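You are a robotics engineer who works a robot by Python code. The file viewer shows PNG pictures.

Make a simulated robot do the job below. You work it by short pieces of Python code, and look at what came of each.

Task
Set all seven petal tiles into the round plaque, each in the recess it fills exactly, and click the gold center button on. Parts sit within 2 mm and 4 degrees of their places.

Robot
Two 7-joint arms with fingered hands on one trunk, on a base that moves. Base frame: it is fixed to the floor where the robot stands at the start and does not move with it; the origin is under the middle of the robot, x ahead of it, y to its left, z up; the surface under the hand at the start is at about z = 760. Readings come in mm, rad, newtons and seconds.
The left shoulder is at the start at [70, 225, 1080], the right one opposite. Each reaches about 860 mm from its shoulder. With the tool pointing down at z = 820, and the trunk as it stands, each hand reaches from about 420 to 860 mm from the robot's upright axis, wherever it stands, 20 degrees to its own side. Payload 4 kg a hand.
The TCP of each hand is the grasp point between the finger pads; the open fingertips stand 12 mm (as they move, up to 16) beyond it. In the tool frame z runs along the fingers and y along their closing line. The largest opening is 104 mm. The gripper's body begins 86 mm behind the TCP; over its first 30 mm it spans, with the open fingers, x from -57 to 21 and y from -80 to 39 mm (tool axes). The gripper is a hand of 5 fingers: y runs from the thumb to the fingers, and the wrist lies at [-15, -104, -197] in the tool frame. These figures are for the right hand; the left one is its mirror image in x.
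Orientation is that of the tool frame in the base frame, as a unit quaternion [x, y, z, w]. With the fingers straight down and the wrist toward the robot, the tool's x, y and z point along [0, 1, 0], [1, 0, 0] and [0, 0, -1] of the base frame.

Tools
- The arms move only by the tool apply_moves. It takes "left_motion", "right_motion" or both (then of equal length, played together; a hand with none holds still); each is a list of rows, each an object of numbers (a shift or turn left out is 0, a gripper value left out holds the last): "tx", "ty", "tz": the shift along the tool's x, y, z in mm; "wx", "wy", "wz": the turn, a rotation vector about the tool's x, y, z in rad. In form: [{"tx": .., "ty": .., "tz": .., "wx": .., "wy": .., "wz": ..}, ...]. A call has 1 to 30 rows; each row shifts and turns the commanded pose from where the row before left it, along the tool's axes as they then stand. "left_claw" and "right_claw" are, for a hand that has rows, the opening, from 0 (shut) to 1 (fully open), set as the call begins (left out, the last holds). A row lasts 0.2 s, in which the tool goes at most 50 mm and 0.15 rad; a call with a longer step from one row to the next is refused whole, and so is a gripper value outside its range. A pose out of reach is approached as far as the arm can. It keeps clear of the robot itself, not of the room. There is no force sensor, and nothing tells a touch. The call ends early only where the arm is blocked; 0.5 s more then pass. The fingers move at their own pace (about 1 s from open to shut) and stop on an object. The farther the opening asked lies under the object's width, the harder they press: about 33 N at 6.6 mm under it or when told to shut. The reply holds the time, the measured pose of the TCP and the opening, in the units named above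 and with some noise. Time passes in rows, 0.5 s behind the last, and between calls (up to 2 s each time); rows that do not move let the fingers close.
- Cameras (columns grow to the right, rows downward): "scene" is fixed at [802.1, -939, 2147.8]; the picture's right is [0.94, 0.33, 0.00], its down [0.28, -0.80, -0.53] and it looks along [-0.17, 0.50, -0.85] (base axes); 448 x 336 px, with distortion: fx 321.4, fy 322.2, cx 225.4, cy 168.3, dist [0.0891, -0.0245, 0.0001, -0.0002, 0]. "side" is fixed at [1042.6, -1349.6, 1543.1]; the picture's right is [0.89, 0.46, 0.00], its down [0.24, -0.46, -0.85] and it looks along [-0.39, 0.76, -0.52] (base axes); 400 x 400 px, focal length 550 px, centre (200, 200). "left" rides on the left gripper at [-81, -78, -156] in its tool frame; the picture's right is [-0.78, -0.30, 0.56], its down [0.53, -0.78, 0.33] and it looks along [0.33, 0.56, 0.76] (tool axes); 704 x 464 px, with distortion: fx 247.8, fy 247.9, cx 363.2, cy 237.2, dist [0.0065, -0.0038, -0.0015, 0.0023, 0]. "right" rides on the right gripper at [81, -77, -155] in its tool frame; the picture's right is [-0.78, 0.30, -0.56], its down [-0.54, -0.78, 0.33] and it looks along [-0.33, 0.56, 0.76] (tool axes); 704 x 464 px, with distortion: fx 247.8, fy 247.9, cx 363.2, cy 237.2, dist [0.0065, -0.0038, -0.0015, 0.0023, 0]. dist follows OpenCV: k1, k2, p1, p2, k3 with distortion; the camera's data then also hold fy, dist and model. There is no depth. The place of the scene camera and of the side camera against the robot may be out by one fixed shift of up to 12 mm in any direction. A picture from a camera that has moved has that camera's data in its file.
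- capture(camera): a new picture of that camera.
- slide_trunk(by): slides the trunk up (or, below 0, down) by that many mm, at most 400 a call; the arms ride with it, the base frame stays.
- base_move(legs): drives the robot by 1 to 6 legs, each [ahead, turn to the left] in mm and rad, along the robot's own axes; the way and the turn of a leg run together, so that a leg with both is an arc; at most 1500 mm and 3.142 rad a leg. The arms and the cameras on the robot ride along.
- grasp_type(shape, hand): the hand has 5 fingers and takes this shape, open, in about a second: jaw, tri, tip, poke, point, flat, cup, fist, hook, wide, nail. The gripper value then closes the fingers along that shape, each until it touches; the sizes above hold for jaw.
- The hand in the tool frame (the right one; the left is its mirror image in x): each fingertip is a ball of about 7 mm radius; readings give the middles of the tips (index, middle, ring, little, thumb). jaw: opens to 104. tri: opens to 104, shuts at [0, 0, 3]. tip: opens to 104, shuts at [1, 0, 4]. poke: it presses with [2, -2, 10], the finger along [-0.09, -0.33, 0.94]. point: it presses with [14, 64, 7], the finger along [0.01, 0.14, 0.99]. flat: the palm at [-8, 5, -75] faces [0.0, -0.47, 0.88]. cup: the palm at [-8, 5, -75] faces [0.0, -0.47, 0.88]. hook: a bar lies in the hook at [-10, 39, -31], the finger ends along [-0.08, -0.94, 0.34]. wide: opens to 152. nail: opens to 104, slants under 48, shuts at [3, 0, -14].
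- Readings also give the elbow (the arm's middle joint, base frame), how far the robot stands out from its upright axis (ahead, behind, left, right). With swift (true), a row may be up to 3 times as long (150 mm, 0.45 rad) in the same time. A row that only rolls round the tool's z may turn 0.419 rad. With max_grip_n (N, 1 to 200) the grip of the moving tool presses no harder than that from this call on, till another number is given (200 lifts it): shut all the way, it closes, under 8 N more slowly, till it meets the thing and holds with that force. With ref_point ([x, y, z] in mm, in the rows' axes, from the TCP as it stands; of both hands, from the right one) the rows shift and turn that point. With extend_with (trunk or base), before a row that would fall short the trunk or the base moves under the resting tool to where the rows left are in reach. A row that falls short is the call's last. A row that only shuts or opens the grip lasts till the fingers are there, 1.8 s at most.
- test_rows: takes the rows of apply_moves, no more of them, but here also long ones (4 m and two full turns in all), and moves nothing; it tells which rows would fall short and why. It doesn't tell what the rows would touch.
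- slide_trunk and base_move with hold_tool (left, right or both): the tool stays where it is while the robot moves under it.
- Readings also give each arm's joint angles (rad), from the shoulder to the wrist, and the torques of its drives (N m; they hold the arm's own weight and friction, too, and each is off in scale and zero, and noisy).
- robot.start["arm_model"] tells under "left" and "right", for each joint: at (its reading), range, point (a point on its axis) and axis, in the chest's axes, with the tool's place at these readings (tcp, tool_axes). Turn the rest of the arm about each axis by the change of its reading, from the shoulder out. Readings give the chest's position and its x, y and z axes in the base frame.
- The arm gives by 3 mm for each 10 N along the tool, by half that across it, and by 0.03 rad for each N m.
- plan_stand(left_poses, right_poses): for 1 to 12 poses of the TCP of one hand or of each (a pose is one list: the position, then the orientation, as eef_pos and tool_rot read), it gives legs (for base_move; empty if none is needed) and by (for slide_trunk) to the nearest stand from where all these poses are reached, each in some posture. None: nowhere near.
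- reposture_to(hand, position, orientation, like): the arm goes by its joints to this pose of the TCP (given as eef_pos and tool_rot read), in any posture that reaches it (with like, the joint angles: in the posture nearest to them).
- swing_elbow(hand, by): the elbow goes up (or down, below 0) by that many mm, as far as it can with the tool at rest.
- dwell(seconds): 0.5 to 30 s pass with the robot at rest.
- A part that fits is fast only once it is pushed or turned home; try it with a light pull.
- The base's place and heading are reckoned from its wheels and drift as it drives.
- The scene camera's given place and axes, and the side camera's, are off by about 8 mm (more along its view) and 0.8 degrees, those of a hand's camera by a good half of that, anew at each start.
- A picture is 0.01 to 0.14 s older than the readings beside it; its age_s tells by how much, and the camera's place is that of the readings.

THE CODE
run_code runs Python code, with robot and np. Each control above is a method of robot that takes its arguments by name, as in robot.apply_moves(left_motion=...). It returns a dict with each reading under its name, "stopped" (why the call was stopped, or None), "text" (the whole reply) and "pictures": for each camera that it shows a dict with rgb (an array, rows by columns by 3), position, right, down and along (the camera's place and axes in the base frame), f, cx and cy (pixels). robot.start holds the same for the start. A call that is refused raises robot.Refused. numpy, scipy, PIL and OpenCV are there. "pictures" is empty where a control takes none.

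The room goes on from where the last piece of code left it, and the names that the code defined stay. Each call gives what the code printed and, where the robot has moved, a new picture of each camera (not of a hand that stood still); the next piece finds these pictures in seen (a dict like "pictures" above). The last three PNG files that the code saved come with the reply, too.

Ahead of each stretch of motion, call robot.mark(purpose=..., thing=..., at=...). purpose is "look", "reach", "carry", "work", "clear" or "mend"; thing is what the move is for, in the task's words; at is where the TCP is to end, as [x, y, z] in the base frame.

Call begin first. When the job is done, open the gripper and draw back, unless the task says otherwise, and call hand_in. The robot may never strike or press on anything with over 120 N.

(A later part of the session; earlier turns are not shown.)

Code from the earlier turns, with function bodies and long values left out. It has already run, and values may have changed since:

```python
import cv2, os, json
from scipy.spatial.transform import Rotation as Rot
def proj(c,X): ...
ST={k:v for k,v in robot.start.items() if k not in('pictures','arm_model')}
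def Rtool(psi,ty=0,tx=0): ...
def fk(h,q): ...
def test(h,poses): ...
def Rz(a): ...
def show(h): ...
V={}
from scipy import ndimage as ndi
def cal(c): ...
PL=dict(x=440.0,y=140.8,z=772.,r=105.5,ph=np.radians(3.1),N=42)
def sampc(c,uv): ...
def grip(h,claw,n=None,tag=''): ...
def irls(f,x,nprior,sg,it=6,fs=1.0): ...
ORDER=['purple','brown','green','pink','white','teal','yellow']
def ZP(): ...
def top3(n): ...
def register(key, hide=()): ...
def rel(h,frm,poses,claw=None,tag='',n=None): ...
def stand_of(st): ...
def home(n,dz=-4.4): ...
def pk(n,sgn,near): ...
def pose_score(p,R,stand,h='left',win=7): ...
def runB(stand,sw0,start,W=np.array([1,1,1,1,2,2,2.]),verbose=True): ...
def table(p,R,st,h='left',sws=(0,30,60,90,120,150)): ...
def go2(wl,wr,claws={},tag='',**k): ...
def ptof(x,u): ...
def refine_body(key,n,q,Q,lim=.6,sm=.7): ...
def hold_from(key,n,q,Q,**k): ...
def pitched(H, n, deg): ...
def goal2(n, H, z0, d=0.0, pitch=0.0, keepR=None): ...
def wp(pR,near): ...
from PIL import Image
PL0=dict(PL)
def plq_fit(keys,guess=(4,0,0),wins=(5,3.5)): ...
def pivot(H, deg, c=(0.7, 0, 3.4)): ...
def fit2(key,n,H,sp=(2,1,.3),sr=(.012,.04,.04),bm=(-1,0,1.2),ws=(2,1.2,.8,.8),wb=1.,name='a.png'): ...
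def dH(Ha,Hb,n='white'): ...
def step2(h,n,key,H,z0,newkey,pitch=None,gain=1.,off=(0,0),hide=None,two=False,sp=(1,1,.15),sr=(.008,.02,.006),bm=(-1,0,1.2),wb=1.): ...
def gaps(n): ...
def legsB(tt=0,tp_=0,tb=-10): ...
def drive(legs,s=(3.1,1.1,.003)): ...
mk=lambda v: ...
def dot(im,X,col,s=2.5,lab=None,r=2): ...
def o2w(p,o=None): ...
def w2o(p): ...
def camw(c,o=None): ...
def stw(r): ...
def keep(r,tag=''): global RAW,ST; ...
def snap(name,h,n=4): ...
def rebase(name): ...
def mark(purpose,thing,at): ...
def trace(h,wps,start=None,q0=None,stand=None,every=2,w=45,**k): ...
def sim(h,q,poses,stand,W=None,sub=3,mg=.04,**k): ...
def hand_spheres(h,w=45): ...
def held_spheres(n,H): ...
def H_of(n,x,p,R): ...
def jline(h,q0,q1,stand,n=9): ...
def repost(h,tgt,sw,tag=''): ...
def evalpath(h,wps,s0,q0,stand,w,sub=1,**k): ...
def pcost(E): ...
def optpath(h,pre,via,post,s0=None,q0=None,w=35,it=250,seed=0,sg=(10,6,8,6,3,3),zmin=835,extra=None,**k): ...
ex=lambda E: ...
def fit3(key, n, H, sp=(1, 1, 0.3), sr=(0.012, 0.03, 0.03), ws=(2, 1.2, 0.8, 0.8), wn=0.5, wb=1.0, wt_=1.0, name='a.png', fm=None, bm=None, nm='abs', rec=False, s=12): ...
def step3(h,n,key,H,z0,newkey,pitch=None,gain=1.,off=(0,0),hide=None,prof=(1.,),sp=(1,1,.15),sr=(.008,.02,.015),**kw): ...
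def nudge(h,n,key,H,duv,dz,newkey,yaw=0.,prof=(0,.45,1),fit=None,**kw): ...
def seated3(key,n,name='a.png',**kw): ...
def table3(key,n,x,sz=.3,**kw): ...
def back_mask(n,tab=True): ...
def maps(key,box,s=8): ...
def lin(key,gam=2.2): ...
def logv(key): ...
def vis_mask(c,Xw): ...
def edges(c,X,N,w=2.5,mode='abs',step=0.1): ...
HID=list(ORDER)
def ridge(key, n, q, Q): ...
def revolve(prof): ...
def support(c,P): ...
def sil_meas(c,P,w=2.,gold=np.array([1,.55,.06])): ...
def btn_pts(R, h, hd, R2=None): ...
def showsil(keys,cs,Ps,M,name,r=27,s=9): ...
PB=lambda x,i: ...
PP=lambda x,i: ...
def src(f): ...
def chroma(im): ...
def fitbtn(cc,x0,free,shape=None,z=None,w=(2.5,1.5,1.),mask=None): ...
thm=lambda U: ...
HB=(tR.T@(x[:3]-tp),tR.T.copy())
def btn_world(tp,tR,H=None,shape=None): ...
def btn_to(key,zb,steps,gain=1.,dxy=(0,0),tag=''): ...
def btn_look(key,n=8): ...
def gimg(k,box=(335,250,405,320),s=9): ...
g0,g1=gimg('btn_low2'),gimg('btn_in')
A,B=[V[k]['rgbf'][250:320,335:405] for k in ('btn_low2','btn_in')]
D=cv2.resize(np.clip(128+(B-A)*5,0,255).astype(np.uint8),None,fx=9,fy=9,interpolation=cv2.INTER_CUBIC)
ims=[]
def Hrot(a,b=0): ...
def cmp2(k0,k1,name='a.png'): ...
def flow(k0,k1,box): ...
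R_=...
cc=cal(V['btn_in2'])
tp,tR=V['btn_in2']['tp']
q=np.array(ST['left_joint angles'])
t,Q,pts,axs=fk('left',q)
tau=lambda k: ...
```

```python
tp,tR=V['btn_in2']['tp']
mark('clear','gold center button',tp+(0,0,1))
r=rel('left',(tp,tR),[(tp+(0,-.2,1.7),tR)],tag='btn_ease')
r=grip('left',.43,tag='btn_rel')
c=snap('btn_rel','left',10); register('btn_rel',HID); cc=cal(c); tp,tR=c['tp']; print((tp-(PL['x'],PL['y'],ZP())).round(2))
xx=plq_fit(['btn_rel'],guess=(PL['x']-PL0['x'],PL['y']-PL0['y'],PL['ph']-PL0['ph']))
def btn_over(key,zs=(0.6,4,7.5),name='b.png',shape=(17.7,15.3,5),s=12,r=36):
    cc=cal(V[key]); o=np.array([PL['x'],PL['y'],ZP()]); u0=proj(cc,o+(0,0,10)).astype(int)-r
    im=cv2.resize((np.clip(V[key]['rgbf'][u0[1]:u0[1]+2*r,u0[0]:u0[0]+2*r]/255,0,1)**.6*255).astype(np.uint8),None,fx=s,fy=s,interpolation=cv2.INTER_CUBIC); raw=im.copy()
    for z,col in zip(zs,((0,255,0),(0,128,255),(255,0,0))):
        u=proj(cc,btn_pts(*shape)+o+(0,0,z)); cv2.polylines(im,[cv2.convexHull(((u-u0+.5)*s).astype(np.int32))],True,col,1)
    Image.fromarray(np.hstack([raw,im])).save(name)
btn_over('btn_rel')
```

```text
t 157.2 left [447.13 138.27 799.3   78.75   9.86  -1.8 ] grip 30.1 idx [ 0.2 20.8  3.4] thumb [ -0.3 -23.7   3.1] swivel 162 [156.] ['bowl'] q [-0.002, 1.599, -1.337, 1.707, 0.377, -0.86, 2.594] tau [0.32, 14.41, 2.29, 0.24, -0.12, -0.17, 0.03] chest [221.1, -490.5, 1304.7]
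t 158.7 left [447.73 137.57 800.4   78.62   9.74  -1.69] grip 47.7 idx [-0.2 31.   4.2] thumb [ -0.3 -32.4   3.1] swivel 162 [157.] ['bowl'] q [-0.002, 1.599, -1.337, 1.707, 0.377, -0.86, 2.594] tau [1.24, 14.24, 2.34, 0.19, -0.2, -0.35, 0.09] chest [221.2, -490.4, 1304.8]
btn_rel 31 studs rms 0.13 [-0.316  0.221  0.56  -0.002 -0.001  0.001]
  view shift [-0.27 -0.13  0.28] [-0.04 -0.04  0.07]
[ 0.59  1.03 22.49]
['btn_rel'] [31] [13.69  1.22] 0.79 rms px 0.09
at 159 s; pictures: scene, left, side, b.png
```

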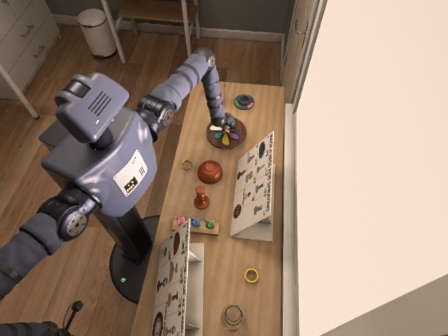

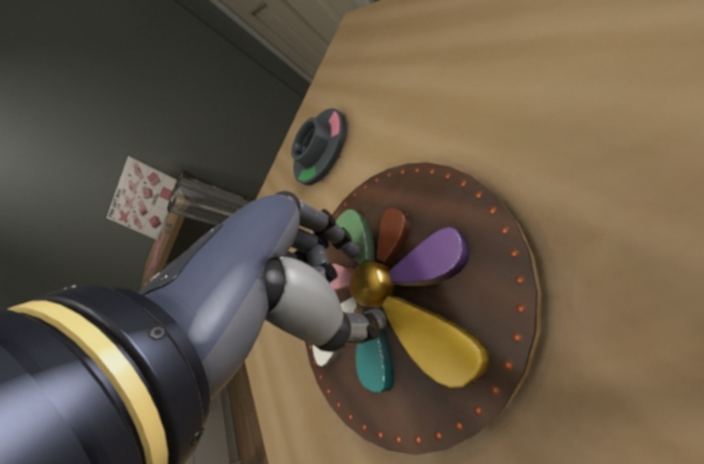

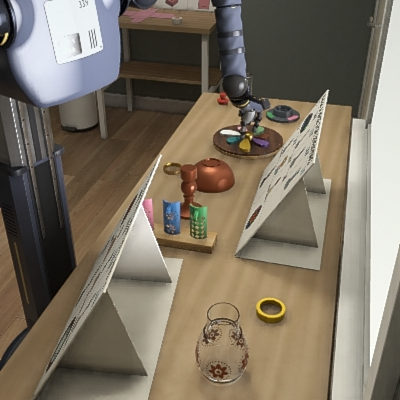

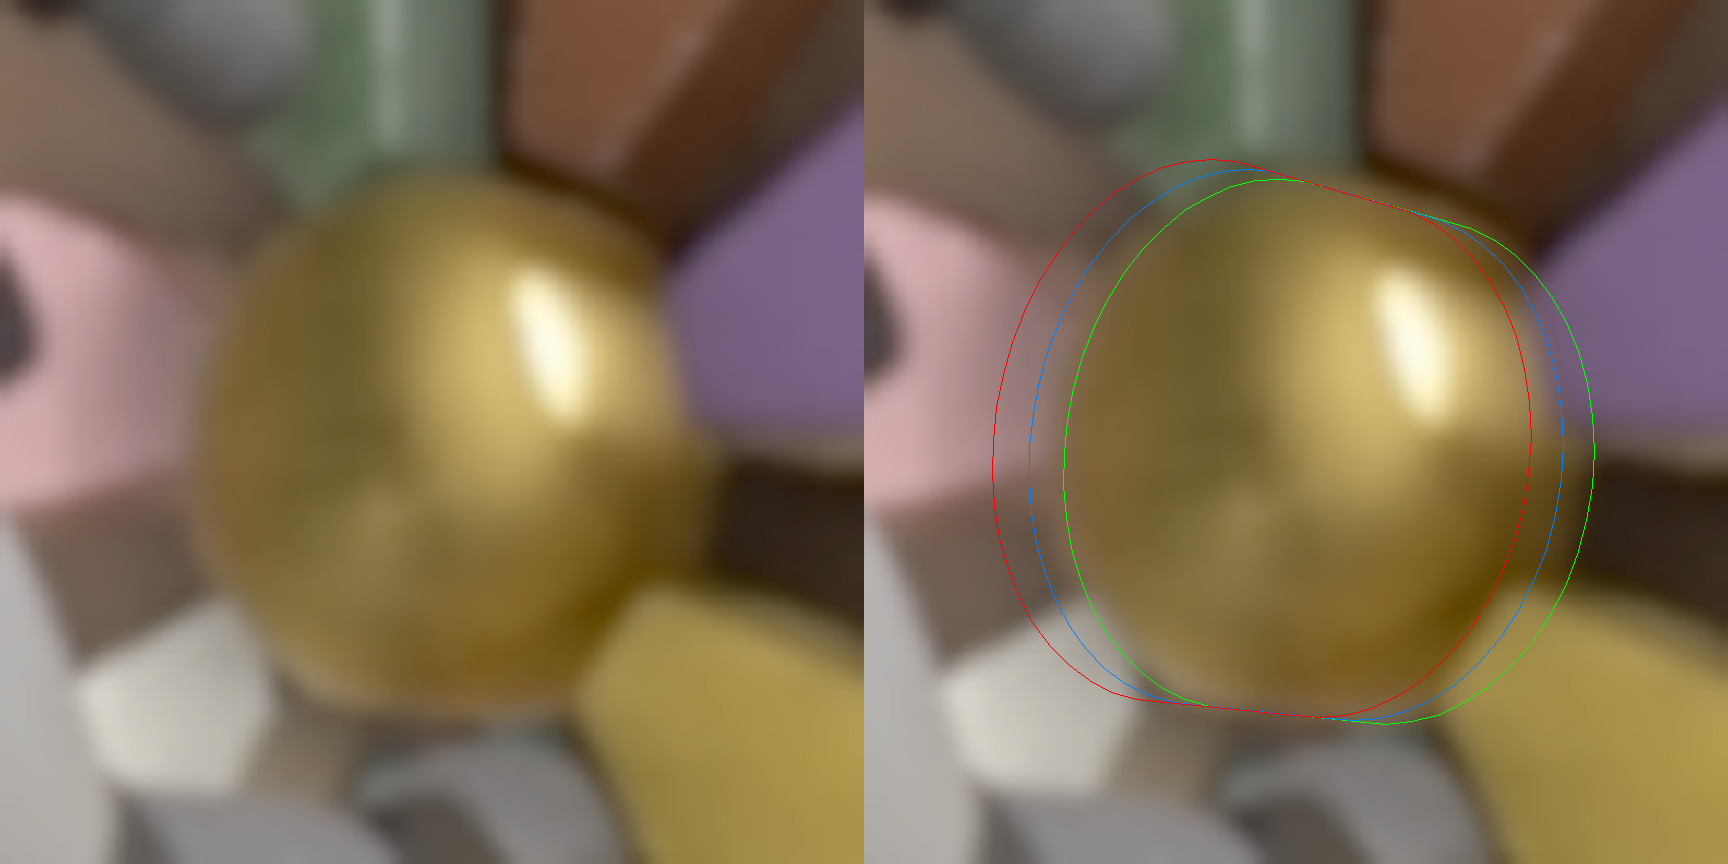

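```python
def track(k0,k1,box,x0=(0,0)):
    A,B=[np.log(V[k]['rgbf']+8) for k in (k0,k1)]; ys,xs=np.mgrid[box[1]:box[3],box[0]:box[2]].astype(float)
    def f(x):
        a=A[box[1]:box[3],box[0]:box[2]]; b=np.stack([ndi.map_coordinates(B[...,j],[ys+x[1],xs+x[0]],order=3) for j in range(3)],-1); return ((b-a-x[2])/.03).ravel()
    return irls(f,np.r_[x0,0],0,[1,1,1],it=10)[0][:2]
print('highlight shift',track('btn_in2','btn_rel',(368,266,381,283),(4.5,1)).round(2))
tp,tR=V['btn_rel']['tp']; Rv=Rtool(74,0,0); tgt=np.array([PL['x'],PL['y'],ZP()+50])-Rv@np.array([-2.4,-.5,0]); print(tgt)
sl=Rot.from_matrix(tR.T@Rv).as_rotvec()
poses=[(np.r_[tp[:2]+(tgt-tp)[:2]*a,tp[2]+(tgt-tp)[2]*b],tR@Rot.from_rotvec(sl*a).as_matrix()) for a,b in ((0,.22),(.4,.6),(.82,.88),(1,1))]
print(test('left',poses)['text'][:300])
mark('reach','gold center button',tgt)
r=rel('left',(tp,tR),poses,tag='poke_pre')
r=keep(robot.grasp_type(shape='poke',hand='left'),'poke'); show('left'); print(ST['left_fingertips'],r['stopped'])
c=snap('poke_pre','left',10); register('poke_pre',HID); tp,tR=c['tp']; print((tp-(PL['x'],PL['y'],ZP())).round(2))
btn_over('poke_pre',zs=(.6,2.5,4.5),r=50,s=8)
```

```text
highlight shift [5.09 0.66]
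[444.541 137.138 827.118]
every row is in reach
left fingertips at the last pose, as now bent (base frame): [[434.0, 157.0, 820.0], [416.0, 126.0, 871.0], [399.0, 128.0, 880.0], [388.0, 130.0, 886.0], [417.0, 97.0, 821.0]]
t 160.0 left [444.63 135.97 825.    74.37  -0.03   0.23] grip 46.1 idx [-0.1 29.3  4.4] thumb [ -1.3 -30.7   3. ] swivel 173 [192.] ['bowl'] q [-0.031, 1.712, -1.445, 1.789, 0.014, -0.71, 2.988] tau [1.01, 16.24, 1.59, -0.45, -0.05, -0.75, 0.02] chest [221.8, -489.1, 1303.8]
t 161.6 left [444.63 135.97 825.1   74.37  -0.14   0.21] grip 0.0 idx [-1.5  3.2  3.9] thumb [-10.6   0.7 -39.1] swivel 173 [193.] ['bowl'] q [-0.031, 1.712, -1.445, 1.789, 0.01, -0.714, 2.99] tau [0.34, 15.91, 1.89, -0.07, -0.18, -0.74, 0.02] chest [221.7, -489.1, 1303.8]
[[-1.5, 3.2, 3.9], [9.5, -4.5, -44.8], [25.0, -6.6, -50.1], [37.3, -9.0, -54.4], [-10.6, 0.7, -39.1]] None
poke_pre 34 studs rms 0.11 [-0.034  0.292 -0.152  0.001  0.     0.   ]
  view shift [-0.1   0.46 -0.03] [0.03 0.   0.01]
[-2.21  0.52 48.2 ]
at 162 s; pictures: scene, left, side, b.png
```

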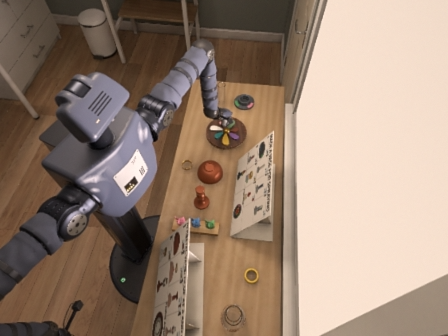

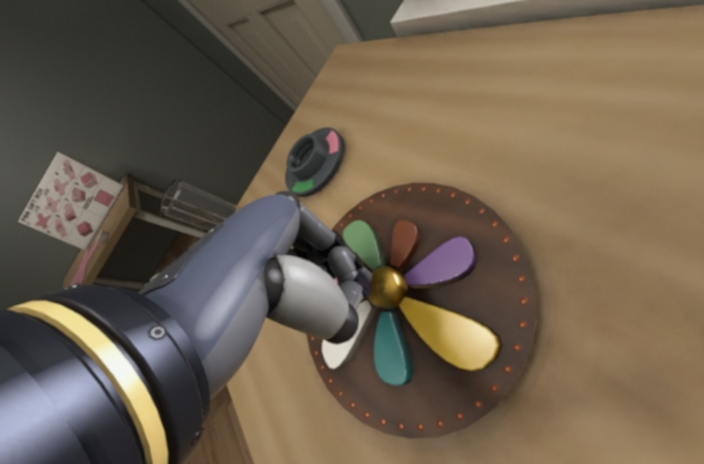

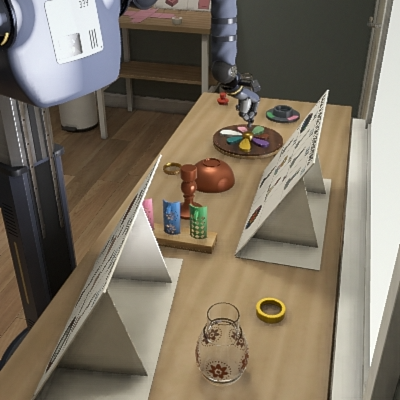

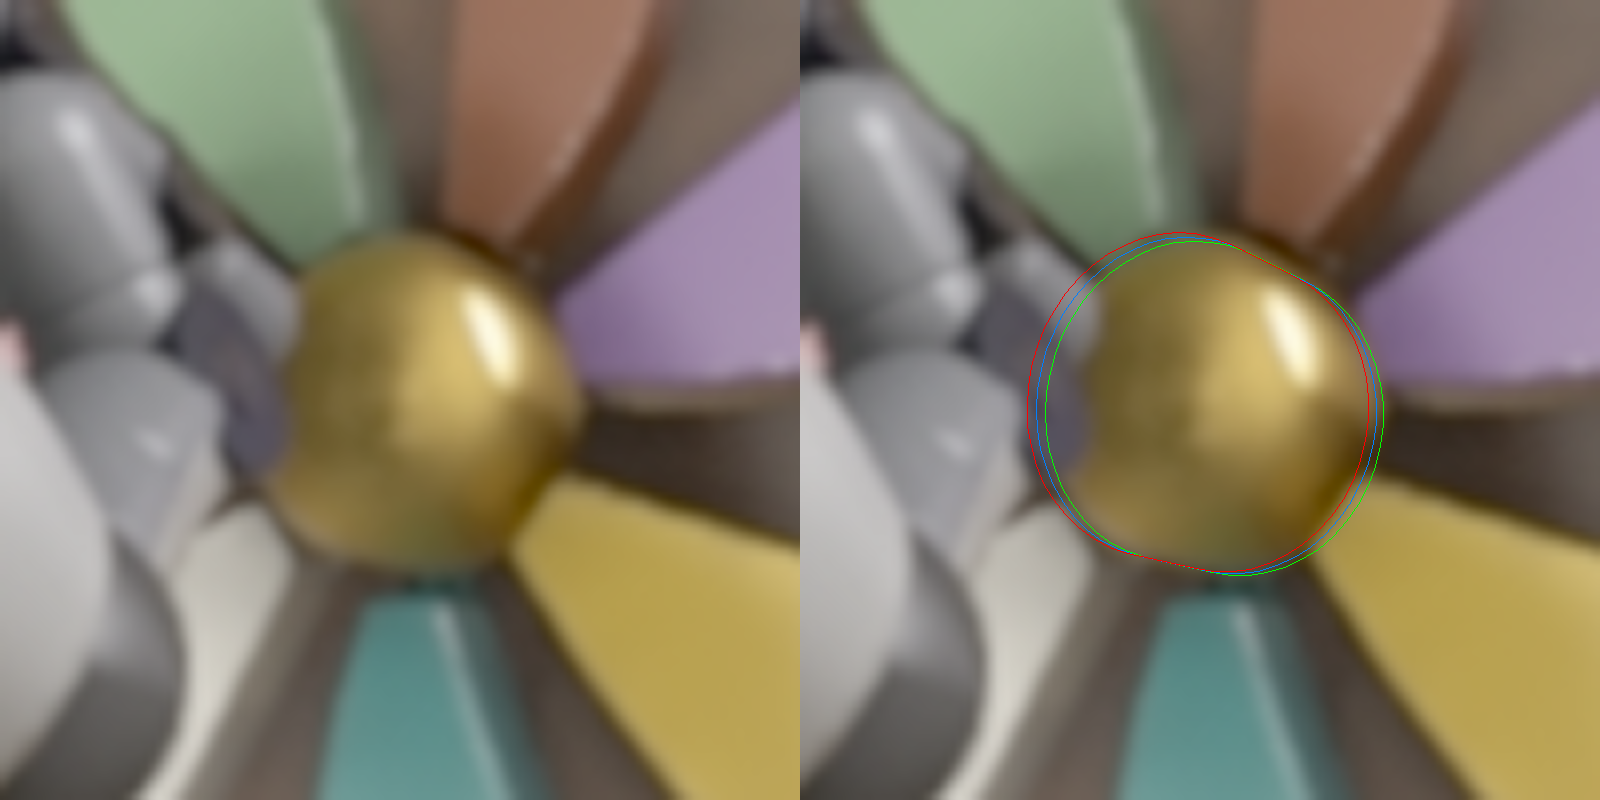

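```python
tp,tR=V['poke_pre']['tp']; Rv=Rtool(66,0,0); o=np.array([PL['x'],PL['y'],ZP()]); xy=(o-Rv@np.array([-1.8,1.5,0]))[:2]
sl=Rot.from_matrix(tR.T@Rv).as_rotvec()
poses=[(np.r_[tp[:2]+(xy-tp[:2])*a,ZP()+z],tR@Rot.from_rotvec(sl*a).as_matrix()) for a,z in ((.55,43.5),(1,38),(1,34),(1,30.5),(1,27),(1,23.5),(1,20.5))]
print(test('left',poses)['text'][:100])
mark('work','gold center button',np.r_[xy,ZP()+31])
r=rel('left',(tp,tR),poses,tag='poke')
c=snap('poke','left',10); register('poke',HID); tp,tR=c['tp']; print((tp-o).round(2),wp((tp,tR),66)[3:].round(2))
xx=plq_fit(['poke'],guess=(PL['x']-PL0['x'],PL['y']-PL0['y'],PL['ph']-PL0['ph']))
btn_over('poke',zs=(.6,2.5,4.5),r=50,s=8)
print((tau('poke')-tau('poke_pre')).round(2))
```

```text
every row is in reach
left fingertips at the last pose, as now bent (base frame): [[429.0, 129.0, 79
t 163.5 left [444.93 139.97 809.3   65.87  -0.17  -0.86] grip 0.0 idx [-2.8 -3.9  1.2] thumb [ -6.2  -3.7 -40.8] swivel 175 [185.] ['bowl'] q [0.105, 1.655, -1.614, 1.71, -0.19, -0.696, 3.03] tau [-1.16, 5.23, 0.69, 2.98, -0.09, 1.95, -0.21] chest [218.3, -492.3, 1305.3]
poke 33 studs rms 0.11 [ 0.589 -0.352 -0.429 -0.001  0.002  0.   ]
  view shift [ 0.18 -0.53 -0.43] [-0.03  0.07  0.01]
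[-1.79  3.57 31.52] [65.9  -0.1  -0.85]
['poke'] [33] [13.68  1.22] 0.8 rms px 0.08
[ -1.5  -10.68  -1.2    3.05   0.09   2.69  -0.23]
at 164 s; pictures: scene, left, side, b.png
```

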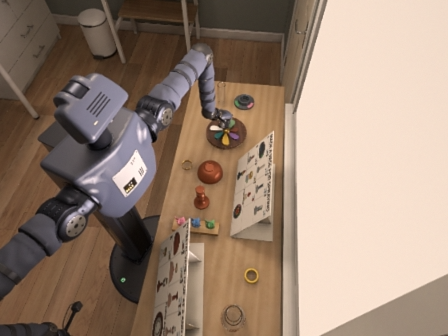

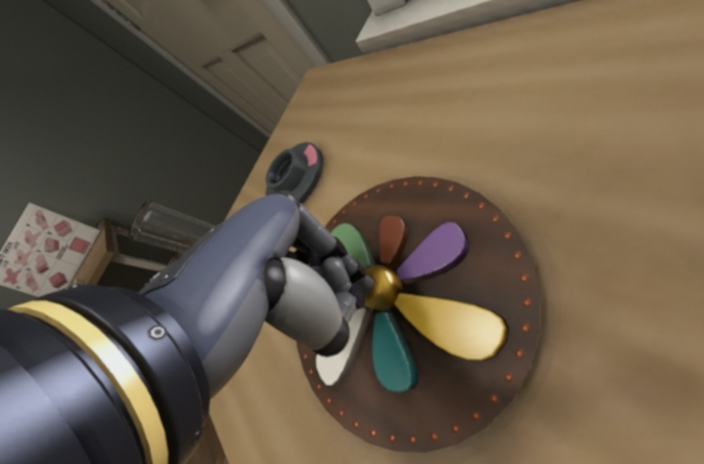

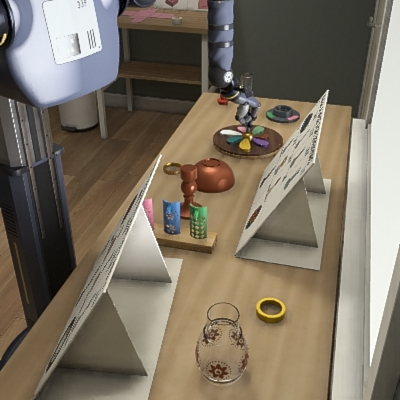

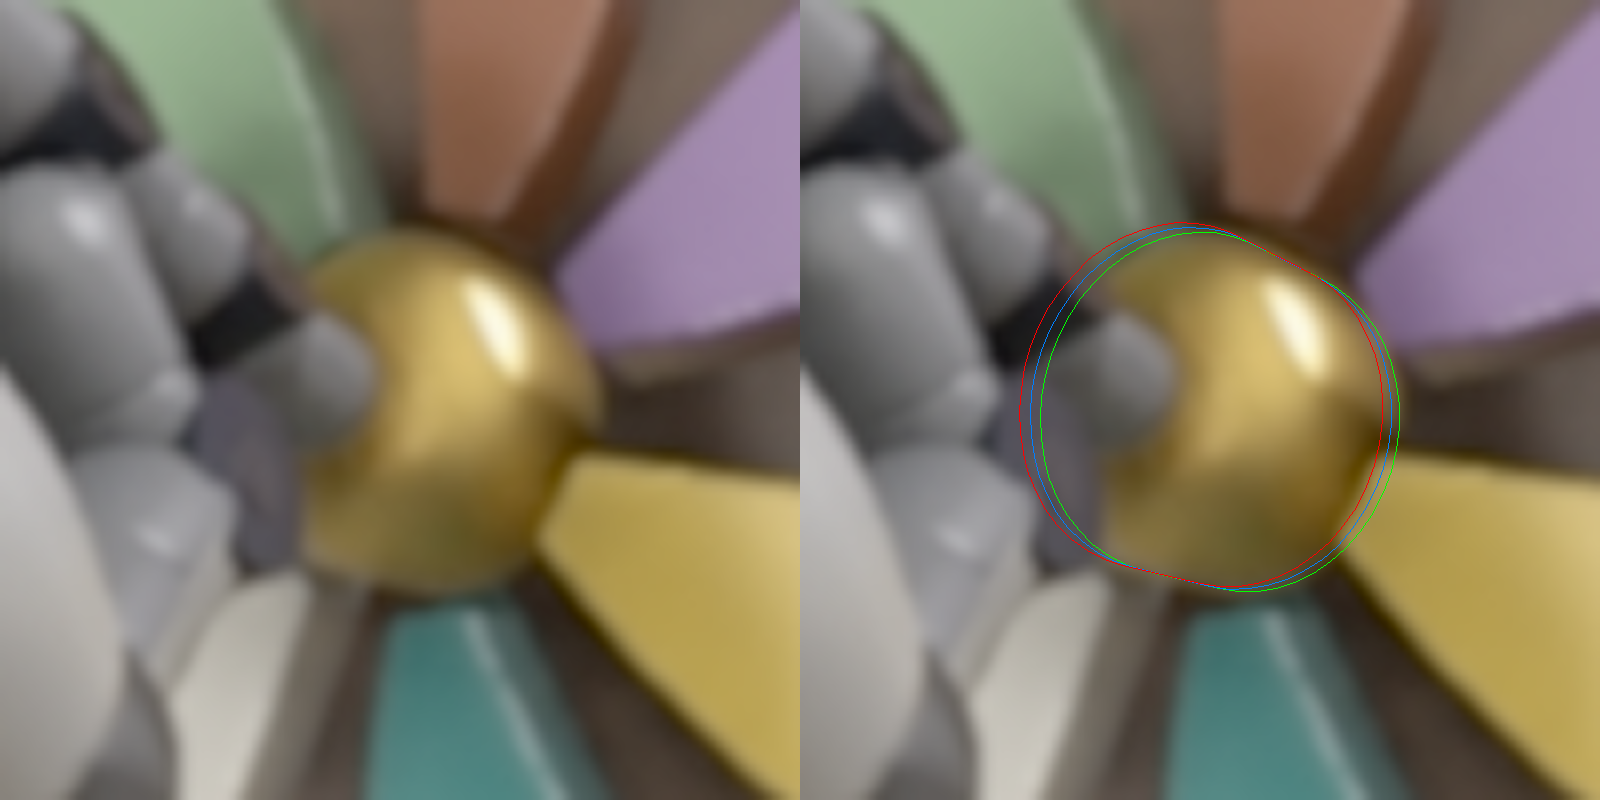

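```python
def ringprof(key,azs,kind,R=17.7,zs=np.arange(-6,8,.1),h=15.3):
    # brightness along a vertical line through the base rim (near side) or the shoulder (far side)
    cc=cal(V[key]); a=np.radians(np.atleast_1d(azs)); P=np.stack([PL['x']+R*np.cos(a)[:,None]+0*zs,PL['y']+R*np.sin(a)[:,None]+0*zs,ZP()+zs+(h if kind=='far' else 0)+0*a[:,None]],-1)
    return zs,((np.clip(sampc(cc,proj(cc,P)),1,None)/255)**2.2).mean(0)
def edge_z(key,azs,kind,ch,lo=-3,hi=5):
    zs,I=ringprof(key,azs,kind); g=np.abs(np.gradient(ndi.gaussian_filter1d(I@np.array(ch,float),3))); g[(zs<lo)|(zs>hi)]=0; j=g.argmax(); m=(g>.7*g[j])&(np.abs(zs-zs[j])<1.5); return round(float((zs[m]*(g[m]-.7*g[j])).sum()/(g[m]-.7*g[j]).sum()),2)
def unwrap(key,az=np.arange(-130,20,.5),zs=np.arange(16,-6,-.1),R=17.7):
    cc=cal(V[key]); a=np.radians(az); P=np.stack([PL['x']+R*np.cos(a)[None]+0*zs[:,None],PL['y']+R*np.sin(a)[None]+0*zs[:,None],ZP()+zs[:,None]+0*a[None]],-1)
    im=(np.clip(sampc(cc,proj(cc,P))/255,0,1)**.6*255).astype(np.uint8); im=cv2.resize(im,None,fx=3,fy=1.5)
    for z in zs[::20]: im[int((zs[0]-z)*15),::8]=(0,255,255); cv2.putText(im,'%d'%round(z),(2,int((zs[0]-z)*15)),0,.4,(255,255,255),1)
    for x in az[::20]: cv2.putText(im,'%d'%x,(int((x-az[0])*6),im.shape[0]-3),0,.4,(255,255,255),1)
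    return im
KS=['btn_rel','poke_pre','poke']
Image.fromarray(np.vstack([unwrap(k) for k in KS])).save('a.png')
Image.fromarray(np.vstack([unwrap(k,np.arange(40,240,.66),np.arange(26,4,-.1)) for k in KS])).save('b.png')
for k in KS: print(k,[edge_z(k,np.arange(a-3,a+3.1,1),'near',(1,0,0)) for a in (-55,-50,-45)],[edge_z(k,np.arange(a-3,a+3.1,1),'far',(0,0,1),-4,6) for a in (70,80,90,100)])
```

```text
btn_rel [2.89, 3.35, 2.88] [1.53, 5.47, -0.16, 3.77]
poke_pre [4.05, 2.93, 2.69] [3.92, 3.71, 3.81, -2.41]
poke [1.49, 1.23, 1.43] [2.62, 5.62, -3.82, -3.74]
at 164 s; pictures: a.png, b.png
```

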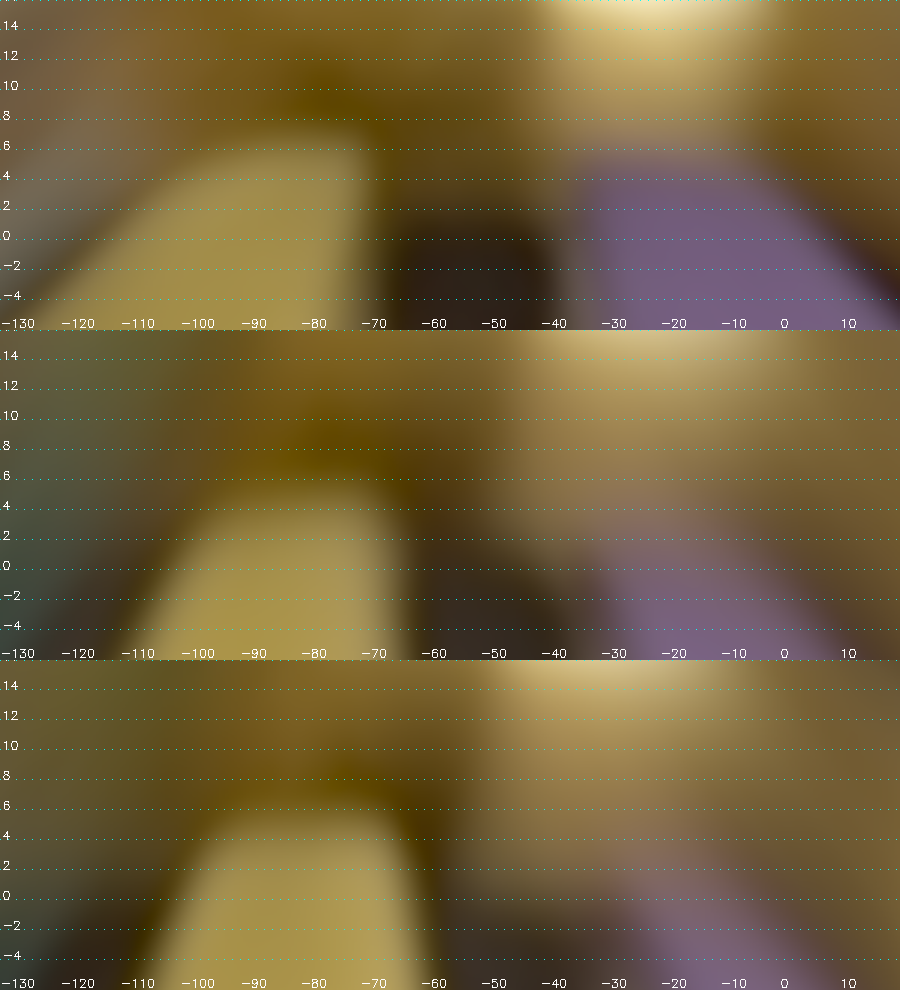

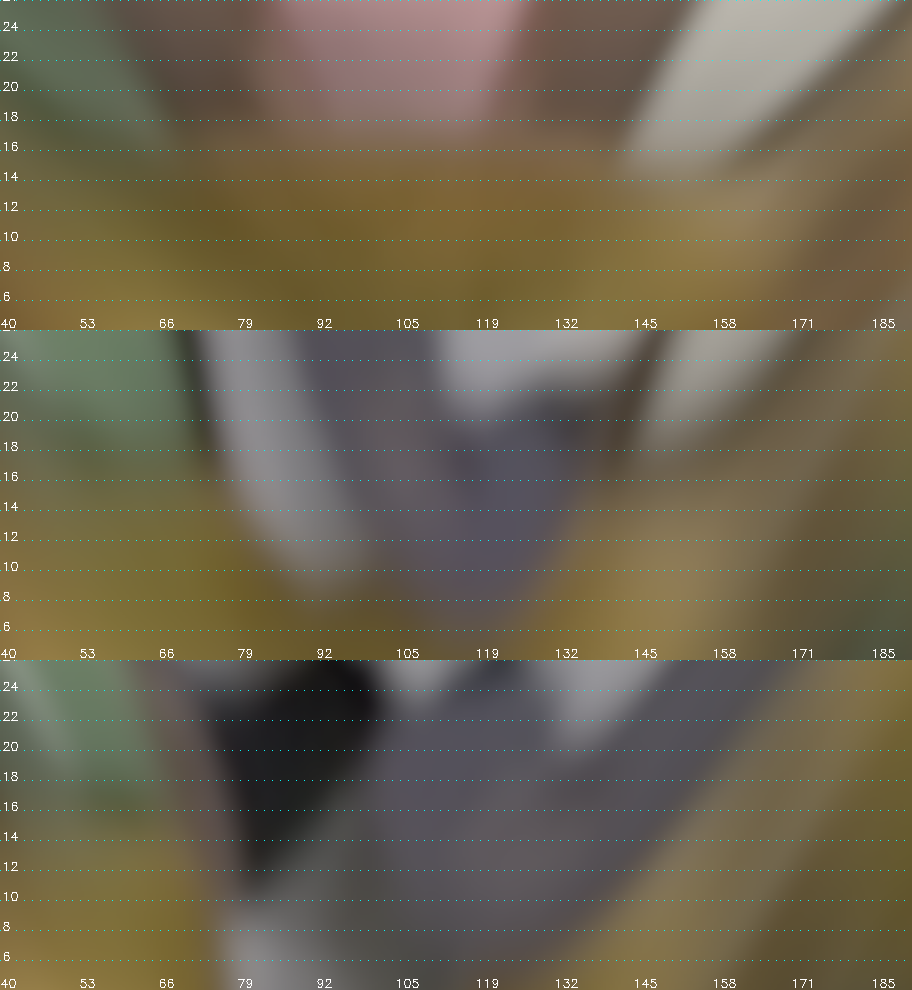

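```python
r=keep(robot.apply_moves(left_motion=[dict(tz=2.,ty=-.4),dict(tz=2.,ty=-.4)]),'poke2'); show('left'); print(r['stopped'])
c=snap('poke2','left',10); register('poke2',HID); tp,tR=c['tp']; print((tp-o).round(2),wp((tp,tR),66)[3:].round(2))
xx=plq_fit(['poke2'],guess=(PL['x']-PL0['x'],PL['y']-PL0['y'],PL['ph']-PL0['ph']))
print((tau('poke2')-tau('poke_pre')).round(2))
KS=['poke_pre','poke','poke2']
Image.fromarray(np.vstack([unwrap(k) for k in KS])).save('a.png'); btn_over('poke2',zs=(.6,2.5,4.5),r=50,s=8)
for k in KS: print(k,[edge_z(k,np.arange(a-3,a+3.1,1),'near',(1,0,0)) for a in (-55,-50,-45)])
```

```text
t 164.4 left [444.13 140.17 808.7   65.87  -0.12  -1.08] grip 0.0 idx [-3.1 -4.   2. ] thumb [ -6.2  -3.7 -40.8] swivel 176 [184.] ['bowl'] q [0.103, 1.653, -1.614, 1.709, -0.194, -0.7, 3.035] tau [-1.52, 2.81, -0.14, 2.62, -0.02, 2.44, -0.32] chest [219.4, -493.2, 1304.0]
None
poke2 33 studs rms 0.09 [ 0.723 -0.535  0.511  0.    -0.001  0.001]
  view shift [ 0.79 -0.56  0.47] [ 0.01 -0.04  0.06]
[-2.02  2.94 31.81] [65.91 -0.14 -1.01]
['poke2'] [33] [13.68  1.22] 0.79 rms px 0.06
[ -1.86 -13.1   -2.03   2.69   0.16   3.18  -0.34]
poke_pre [4.05, 2.93, 2.69]
poke [1.49, 1.23, 1.43]
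poke2 [2.18, 1.69, 2.02]
at 164 s; pictures: scene, side, a.png, b.png
```

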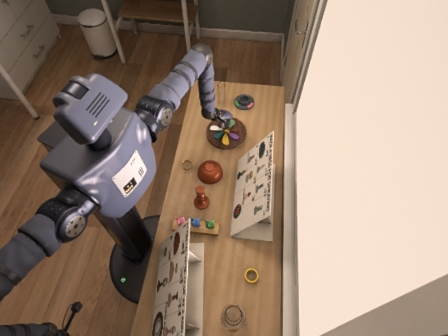

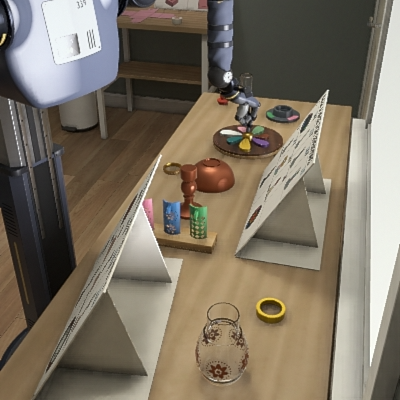

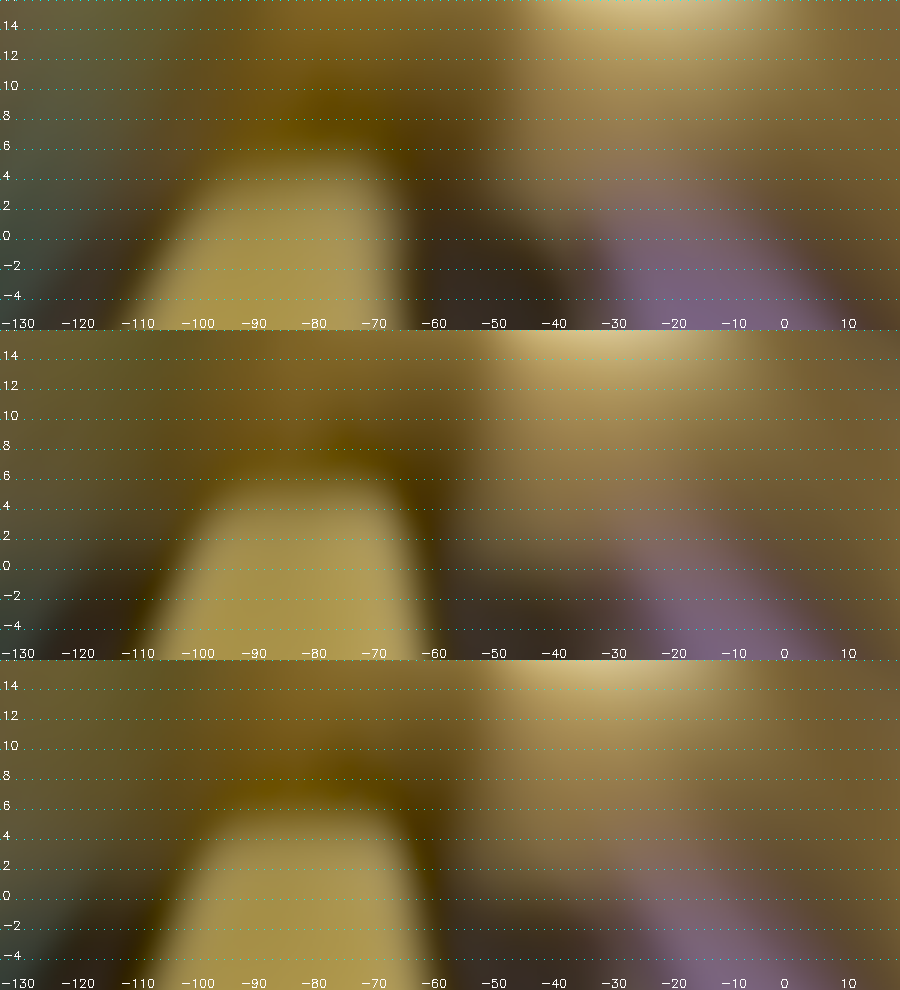

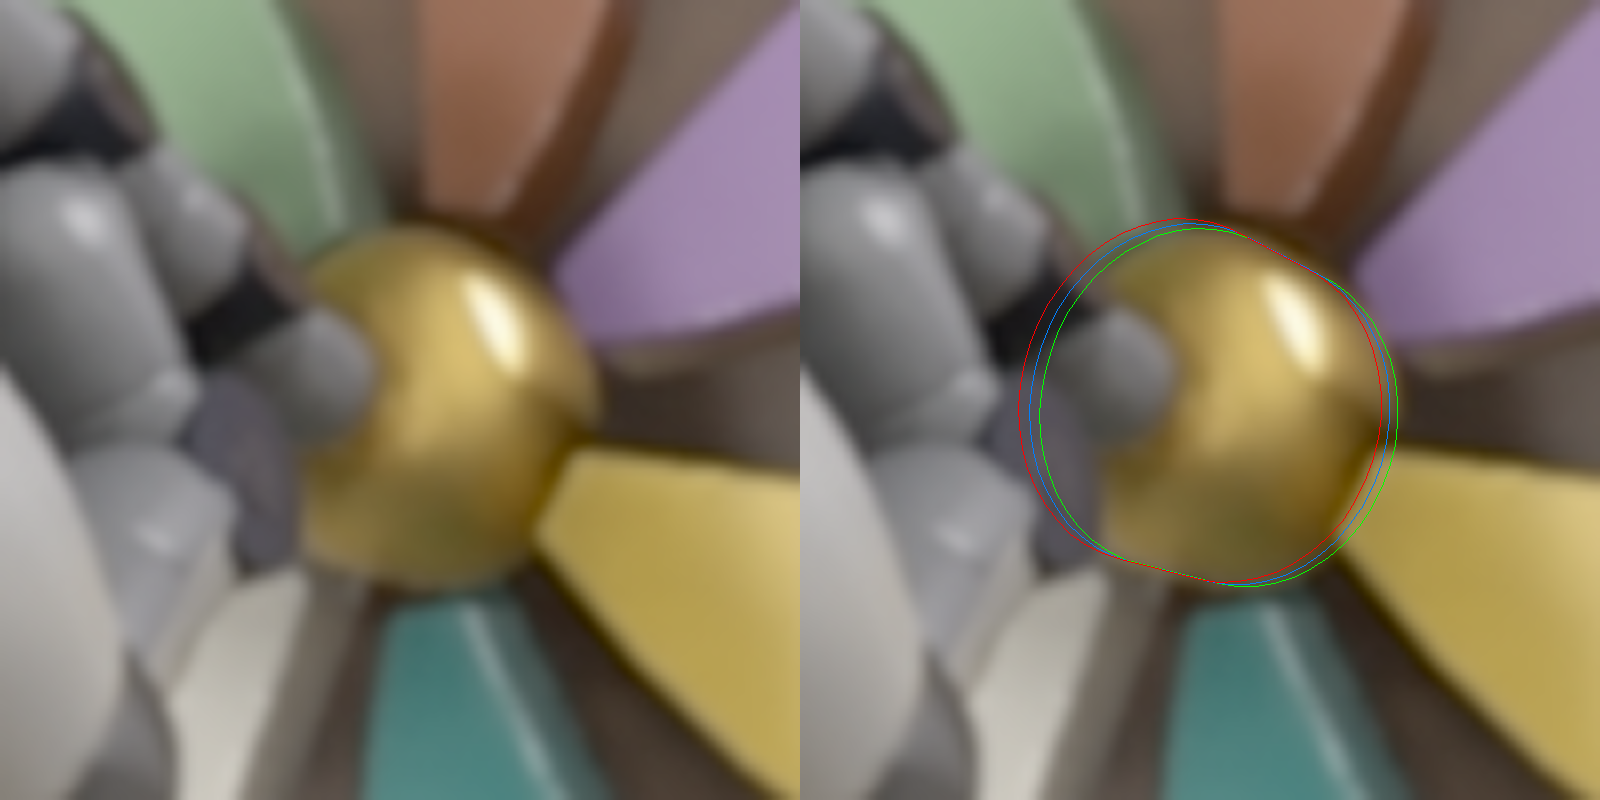

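```python
OUT={}
for n in ORDER:
    p,A=home(n); T=top3(n); T=T[0] if isinstance(T,tuple) else T
    OUT[n]=(np.asarray(T)@A.T+p-o)
print({n:(OUT[n].shape,OUT[n][:,2].max().round(1)) for n in OUT})
ALLP=np.concatenate([v[:,:2] for v in OUT.values()])
from scipy.spatial import cKDTree
def dens(v): 
    v=np.r_[v,v[:1]]; return np.concatenate([np.linspace(a,b,6) for a,b in zip(v[:-1],v[1:])])
kd=cKDTree(np.concatenate([dens(v[:,:2]) for v in OUT.values()]))
for g in (1.5,53,104.3,155.7,207.2,258.6,310):
    s=''
    for r_ in (23,25,28,31,34):
        a=np.radians(g+np.arange(-9,9.1,.5)); d=kd.query(np.c_[r_*np.cos(a),r_*np.sin(a)])[0]; j=d.argmax(); s+=' r%d: %.1f@%.1f'%(r_,2*d[j],np.degrees(a[j]))
    print(g,s)
```

```text
{'purple': ((138, 3), np.float64(10.6)), 'brown': ((138, 3), np.float64(10.6)), 'green': ((138, 3), np.float64(10.6)), 'pink': ((138, 3), np.float64(10.6)), 'white': ((138, 3), np.float64(10.6)), 'teal': ((138, 3), np.float64(10.6)), 'yellow': ((138, 3), np.float64(10.6))}
1.5  r23: 11.3@0.0 r25: 11.1@0.5 r28: 12.0@0.5 r31: 12.7@0.5 r34: 13.3@0.5
53  r23: 11.7@51.5 r25: 11.3@52.0 r28: 11.8@51.5 r31: 12.7@51.5 r34: 12.9@52.0
104.3  r23: 11.3@102.8 r25: 10.9@102.8 r28: 11.5@103.3 r31: 12.2@103.3 r34: 13.0@103.3
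155.7  r23: 9.8@156.2 r25: 10.3@155.2 r28: 11.8@154.2 r31: 12.2@154.2 r34: 12.5@154.7
207.2  r23: 11.3@204.7 r25: 11.2@205.2 r28: 12.0@205.2 r31: 12.6@205.2 r34: 13.4@205.7
258.6  r23: 11.4@256.6 r25: 11.2@256.6 r28: 11.8@257.1 r31: 12.7@257.1 r34: 13.1@257.1
310  r23: 11.7@308.5 r25: 11.4@308.5 r28: 11.9@308.5 r31: 12.7@308.5 r34: 13.5@308.5
at 164 s; pictures: none, as the robot has not moved
```

```python
pc=np.r_[xy,ZP()+16.5]+Rv@np.array([0,-.8,0]); Rq=Rtool(64.4,10,0)
cen=o+5.3*np.array([np.cos(np.radians(-25.6)),np.sin(np.radians(-25.6)),0])+(0,0,16.8)
pq=cen-Rq@np.array([-.2,-.8,3.4]); print(pq-o)
tgt=np.r_[pq[:2],ZP()+49]; sl=Rot.from_matrix(Rv.T@Rq).as_rotvec()
poses=[(np.r_[pc[:2]+(tgt-pc)[:2]*a,ZP()+z],Rv@Rot.from_rotvec(sl*a).as_matrix()) for a,z in ((0,25),(0,35),(.35,43),(.8,47.5),(1,49))]
mark('work','gold center button',tgt)
r=rel('left',(pc,Rv),poses,tag='pull_pre')
r=keep(robot.grasp_type(shape='tip',hand='left'),'tip'); show('left'); print(r['stopped'])
c=snap('pull_pre','left',12); register('pull_pre',HID); tp,tR=c['tp']; print((tp-o).round(2))
xx=plq_fit(['pull_pre'],guess=(PL['x']-PL0['x'],PL['y']-PL0['y'],PL['ph']-PL0['ph']))
KS=['btn_rel','poke_pre','pull_pre']
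Image.fromarray(np.vstack([unwrap(k) for k in KS])).save('a.png'); btn_over('pull_pre',zs=(.6,2.5,4.5),r=40,s=10)
for k in KS: print(k,[edge_z(k,np.arange(a-3,a+3.1,1),'near',(1,0,0)) for a in (-55,-50,-45)])
```

```text
[ 5.48  -1.739 20.183]
t 165.9 left [451.43 134.97 825.6   64.     9.96   0.18] grip 0.0 idx [-3.3  0.3  2.8] thumb [ -6.6  -3.1 -40.6] swivel 164 [187.] ['bowl'] q [0.291, 1.703, -1.66, 1.799, 0.145, -0.766, 2.555] tau [0.13, 15.7, 2.51, -0.22, -0.27, -0.59, 0.01] chest [221.1, -489.3, 1304.8]
t 166.8 left [451.33 134.97 825.9   64.01   9.85   0.16] grip 91.0 idx [ 0.  58.1  1.6] thumb [ -1.  -56.9   2.1] swivel 164 [187.] ['bowl'] q [0.29, 1.705, -1.662, 1.799, 0.143, -0.764, 2.557] tau [0.41, 14.56, 2.53, -0.26, -0.2, -0.71, 0.05] chest [221.0, -489.5, 1304.8]
None
pull_pre 31 studs rms 0.10 [-0.498 -0.445  0.086 -0.001  0.    -0.   ]
  view shift [-0.51 -0.63 -0.04] [-0.04  0.01 -0.01]
[ 4.22 -1.84 48.74]
['pull_pre'] [31] [13.68  1.21] 0.8 rms px 0.07
btn_rel [2.89, 3.35, 2.88]
poke_pre [4.05, 2.93, 2.69]
pull_pre [4.53, 2.22, 1.72]
at 174 s; pictures: scene, right, left, side, a.png, b.png
```

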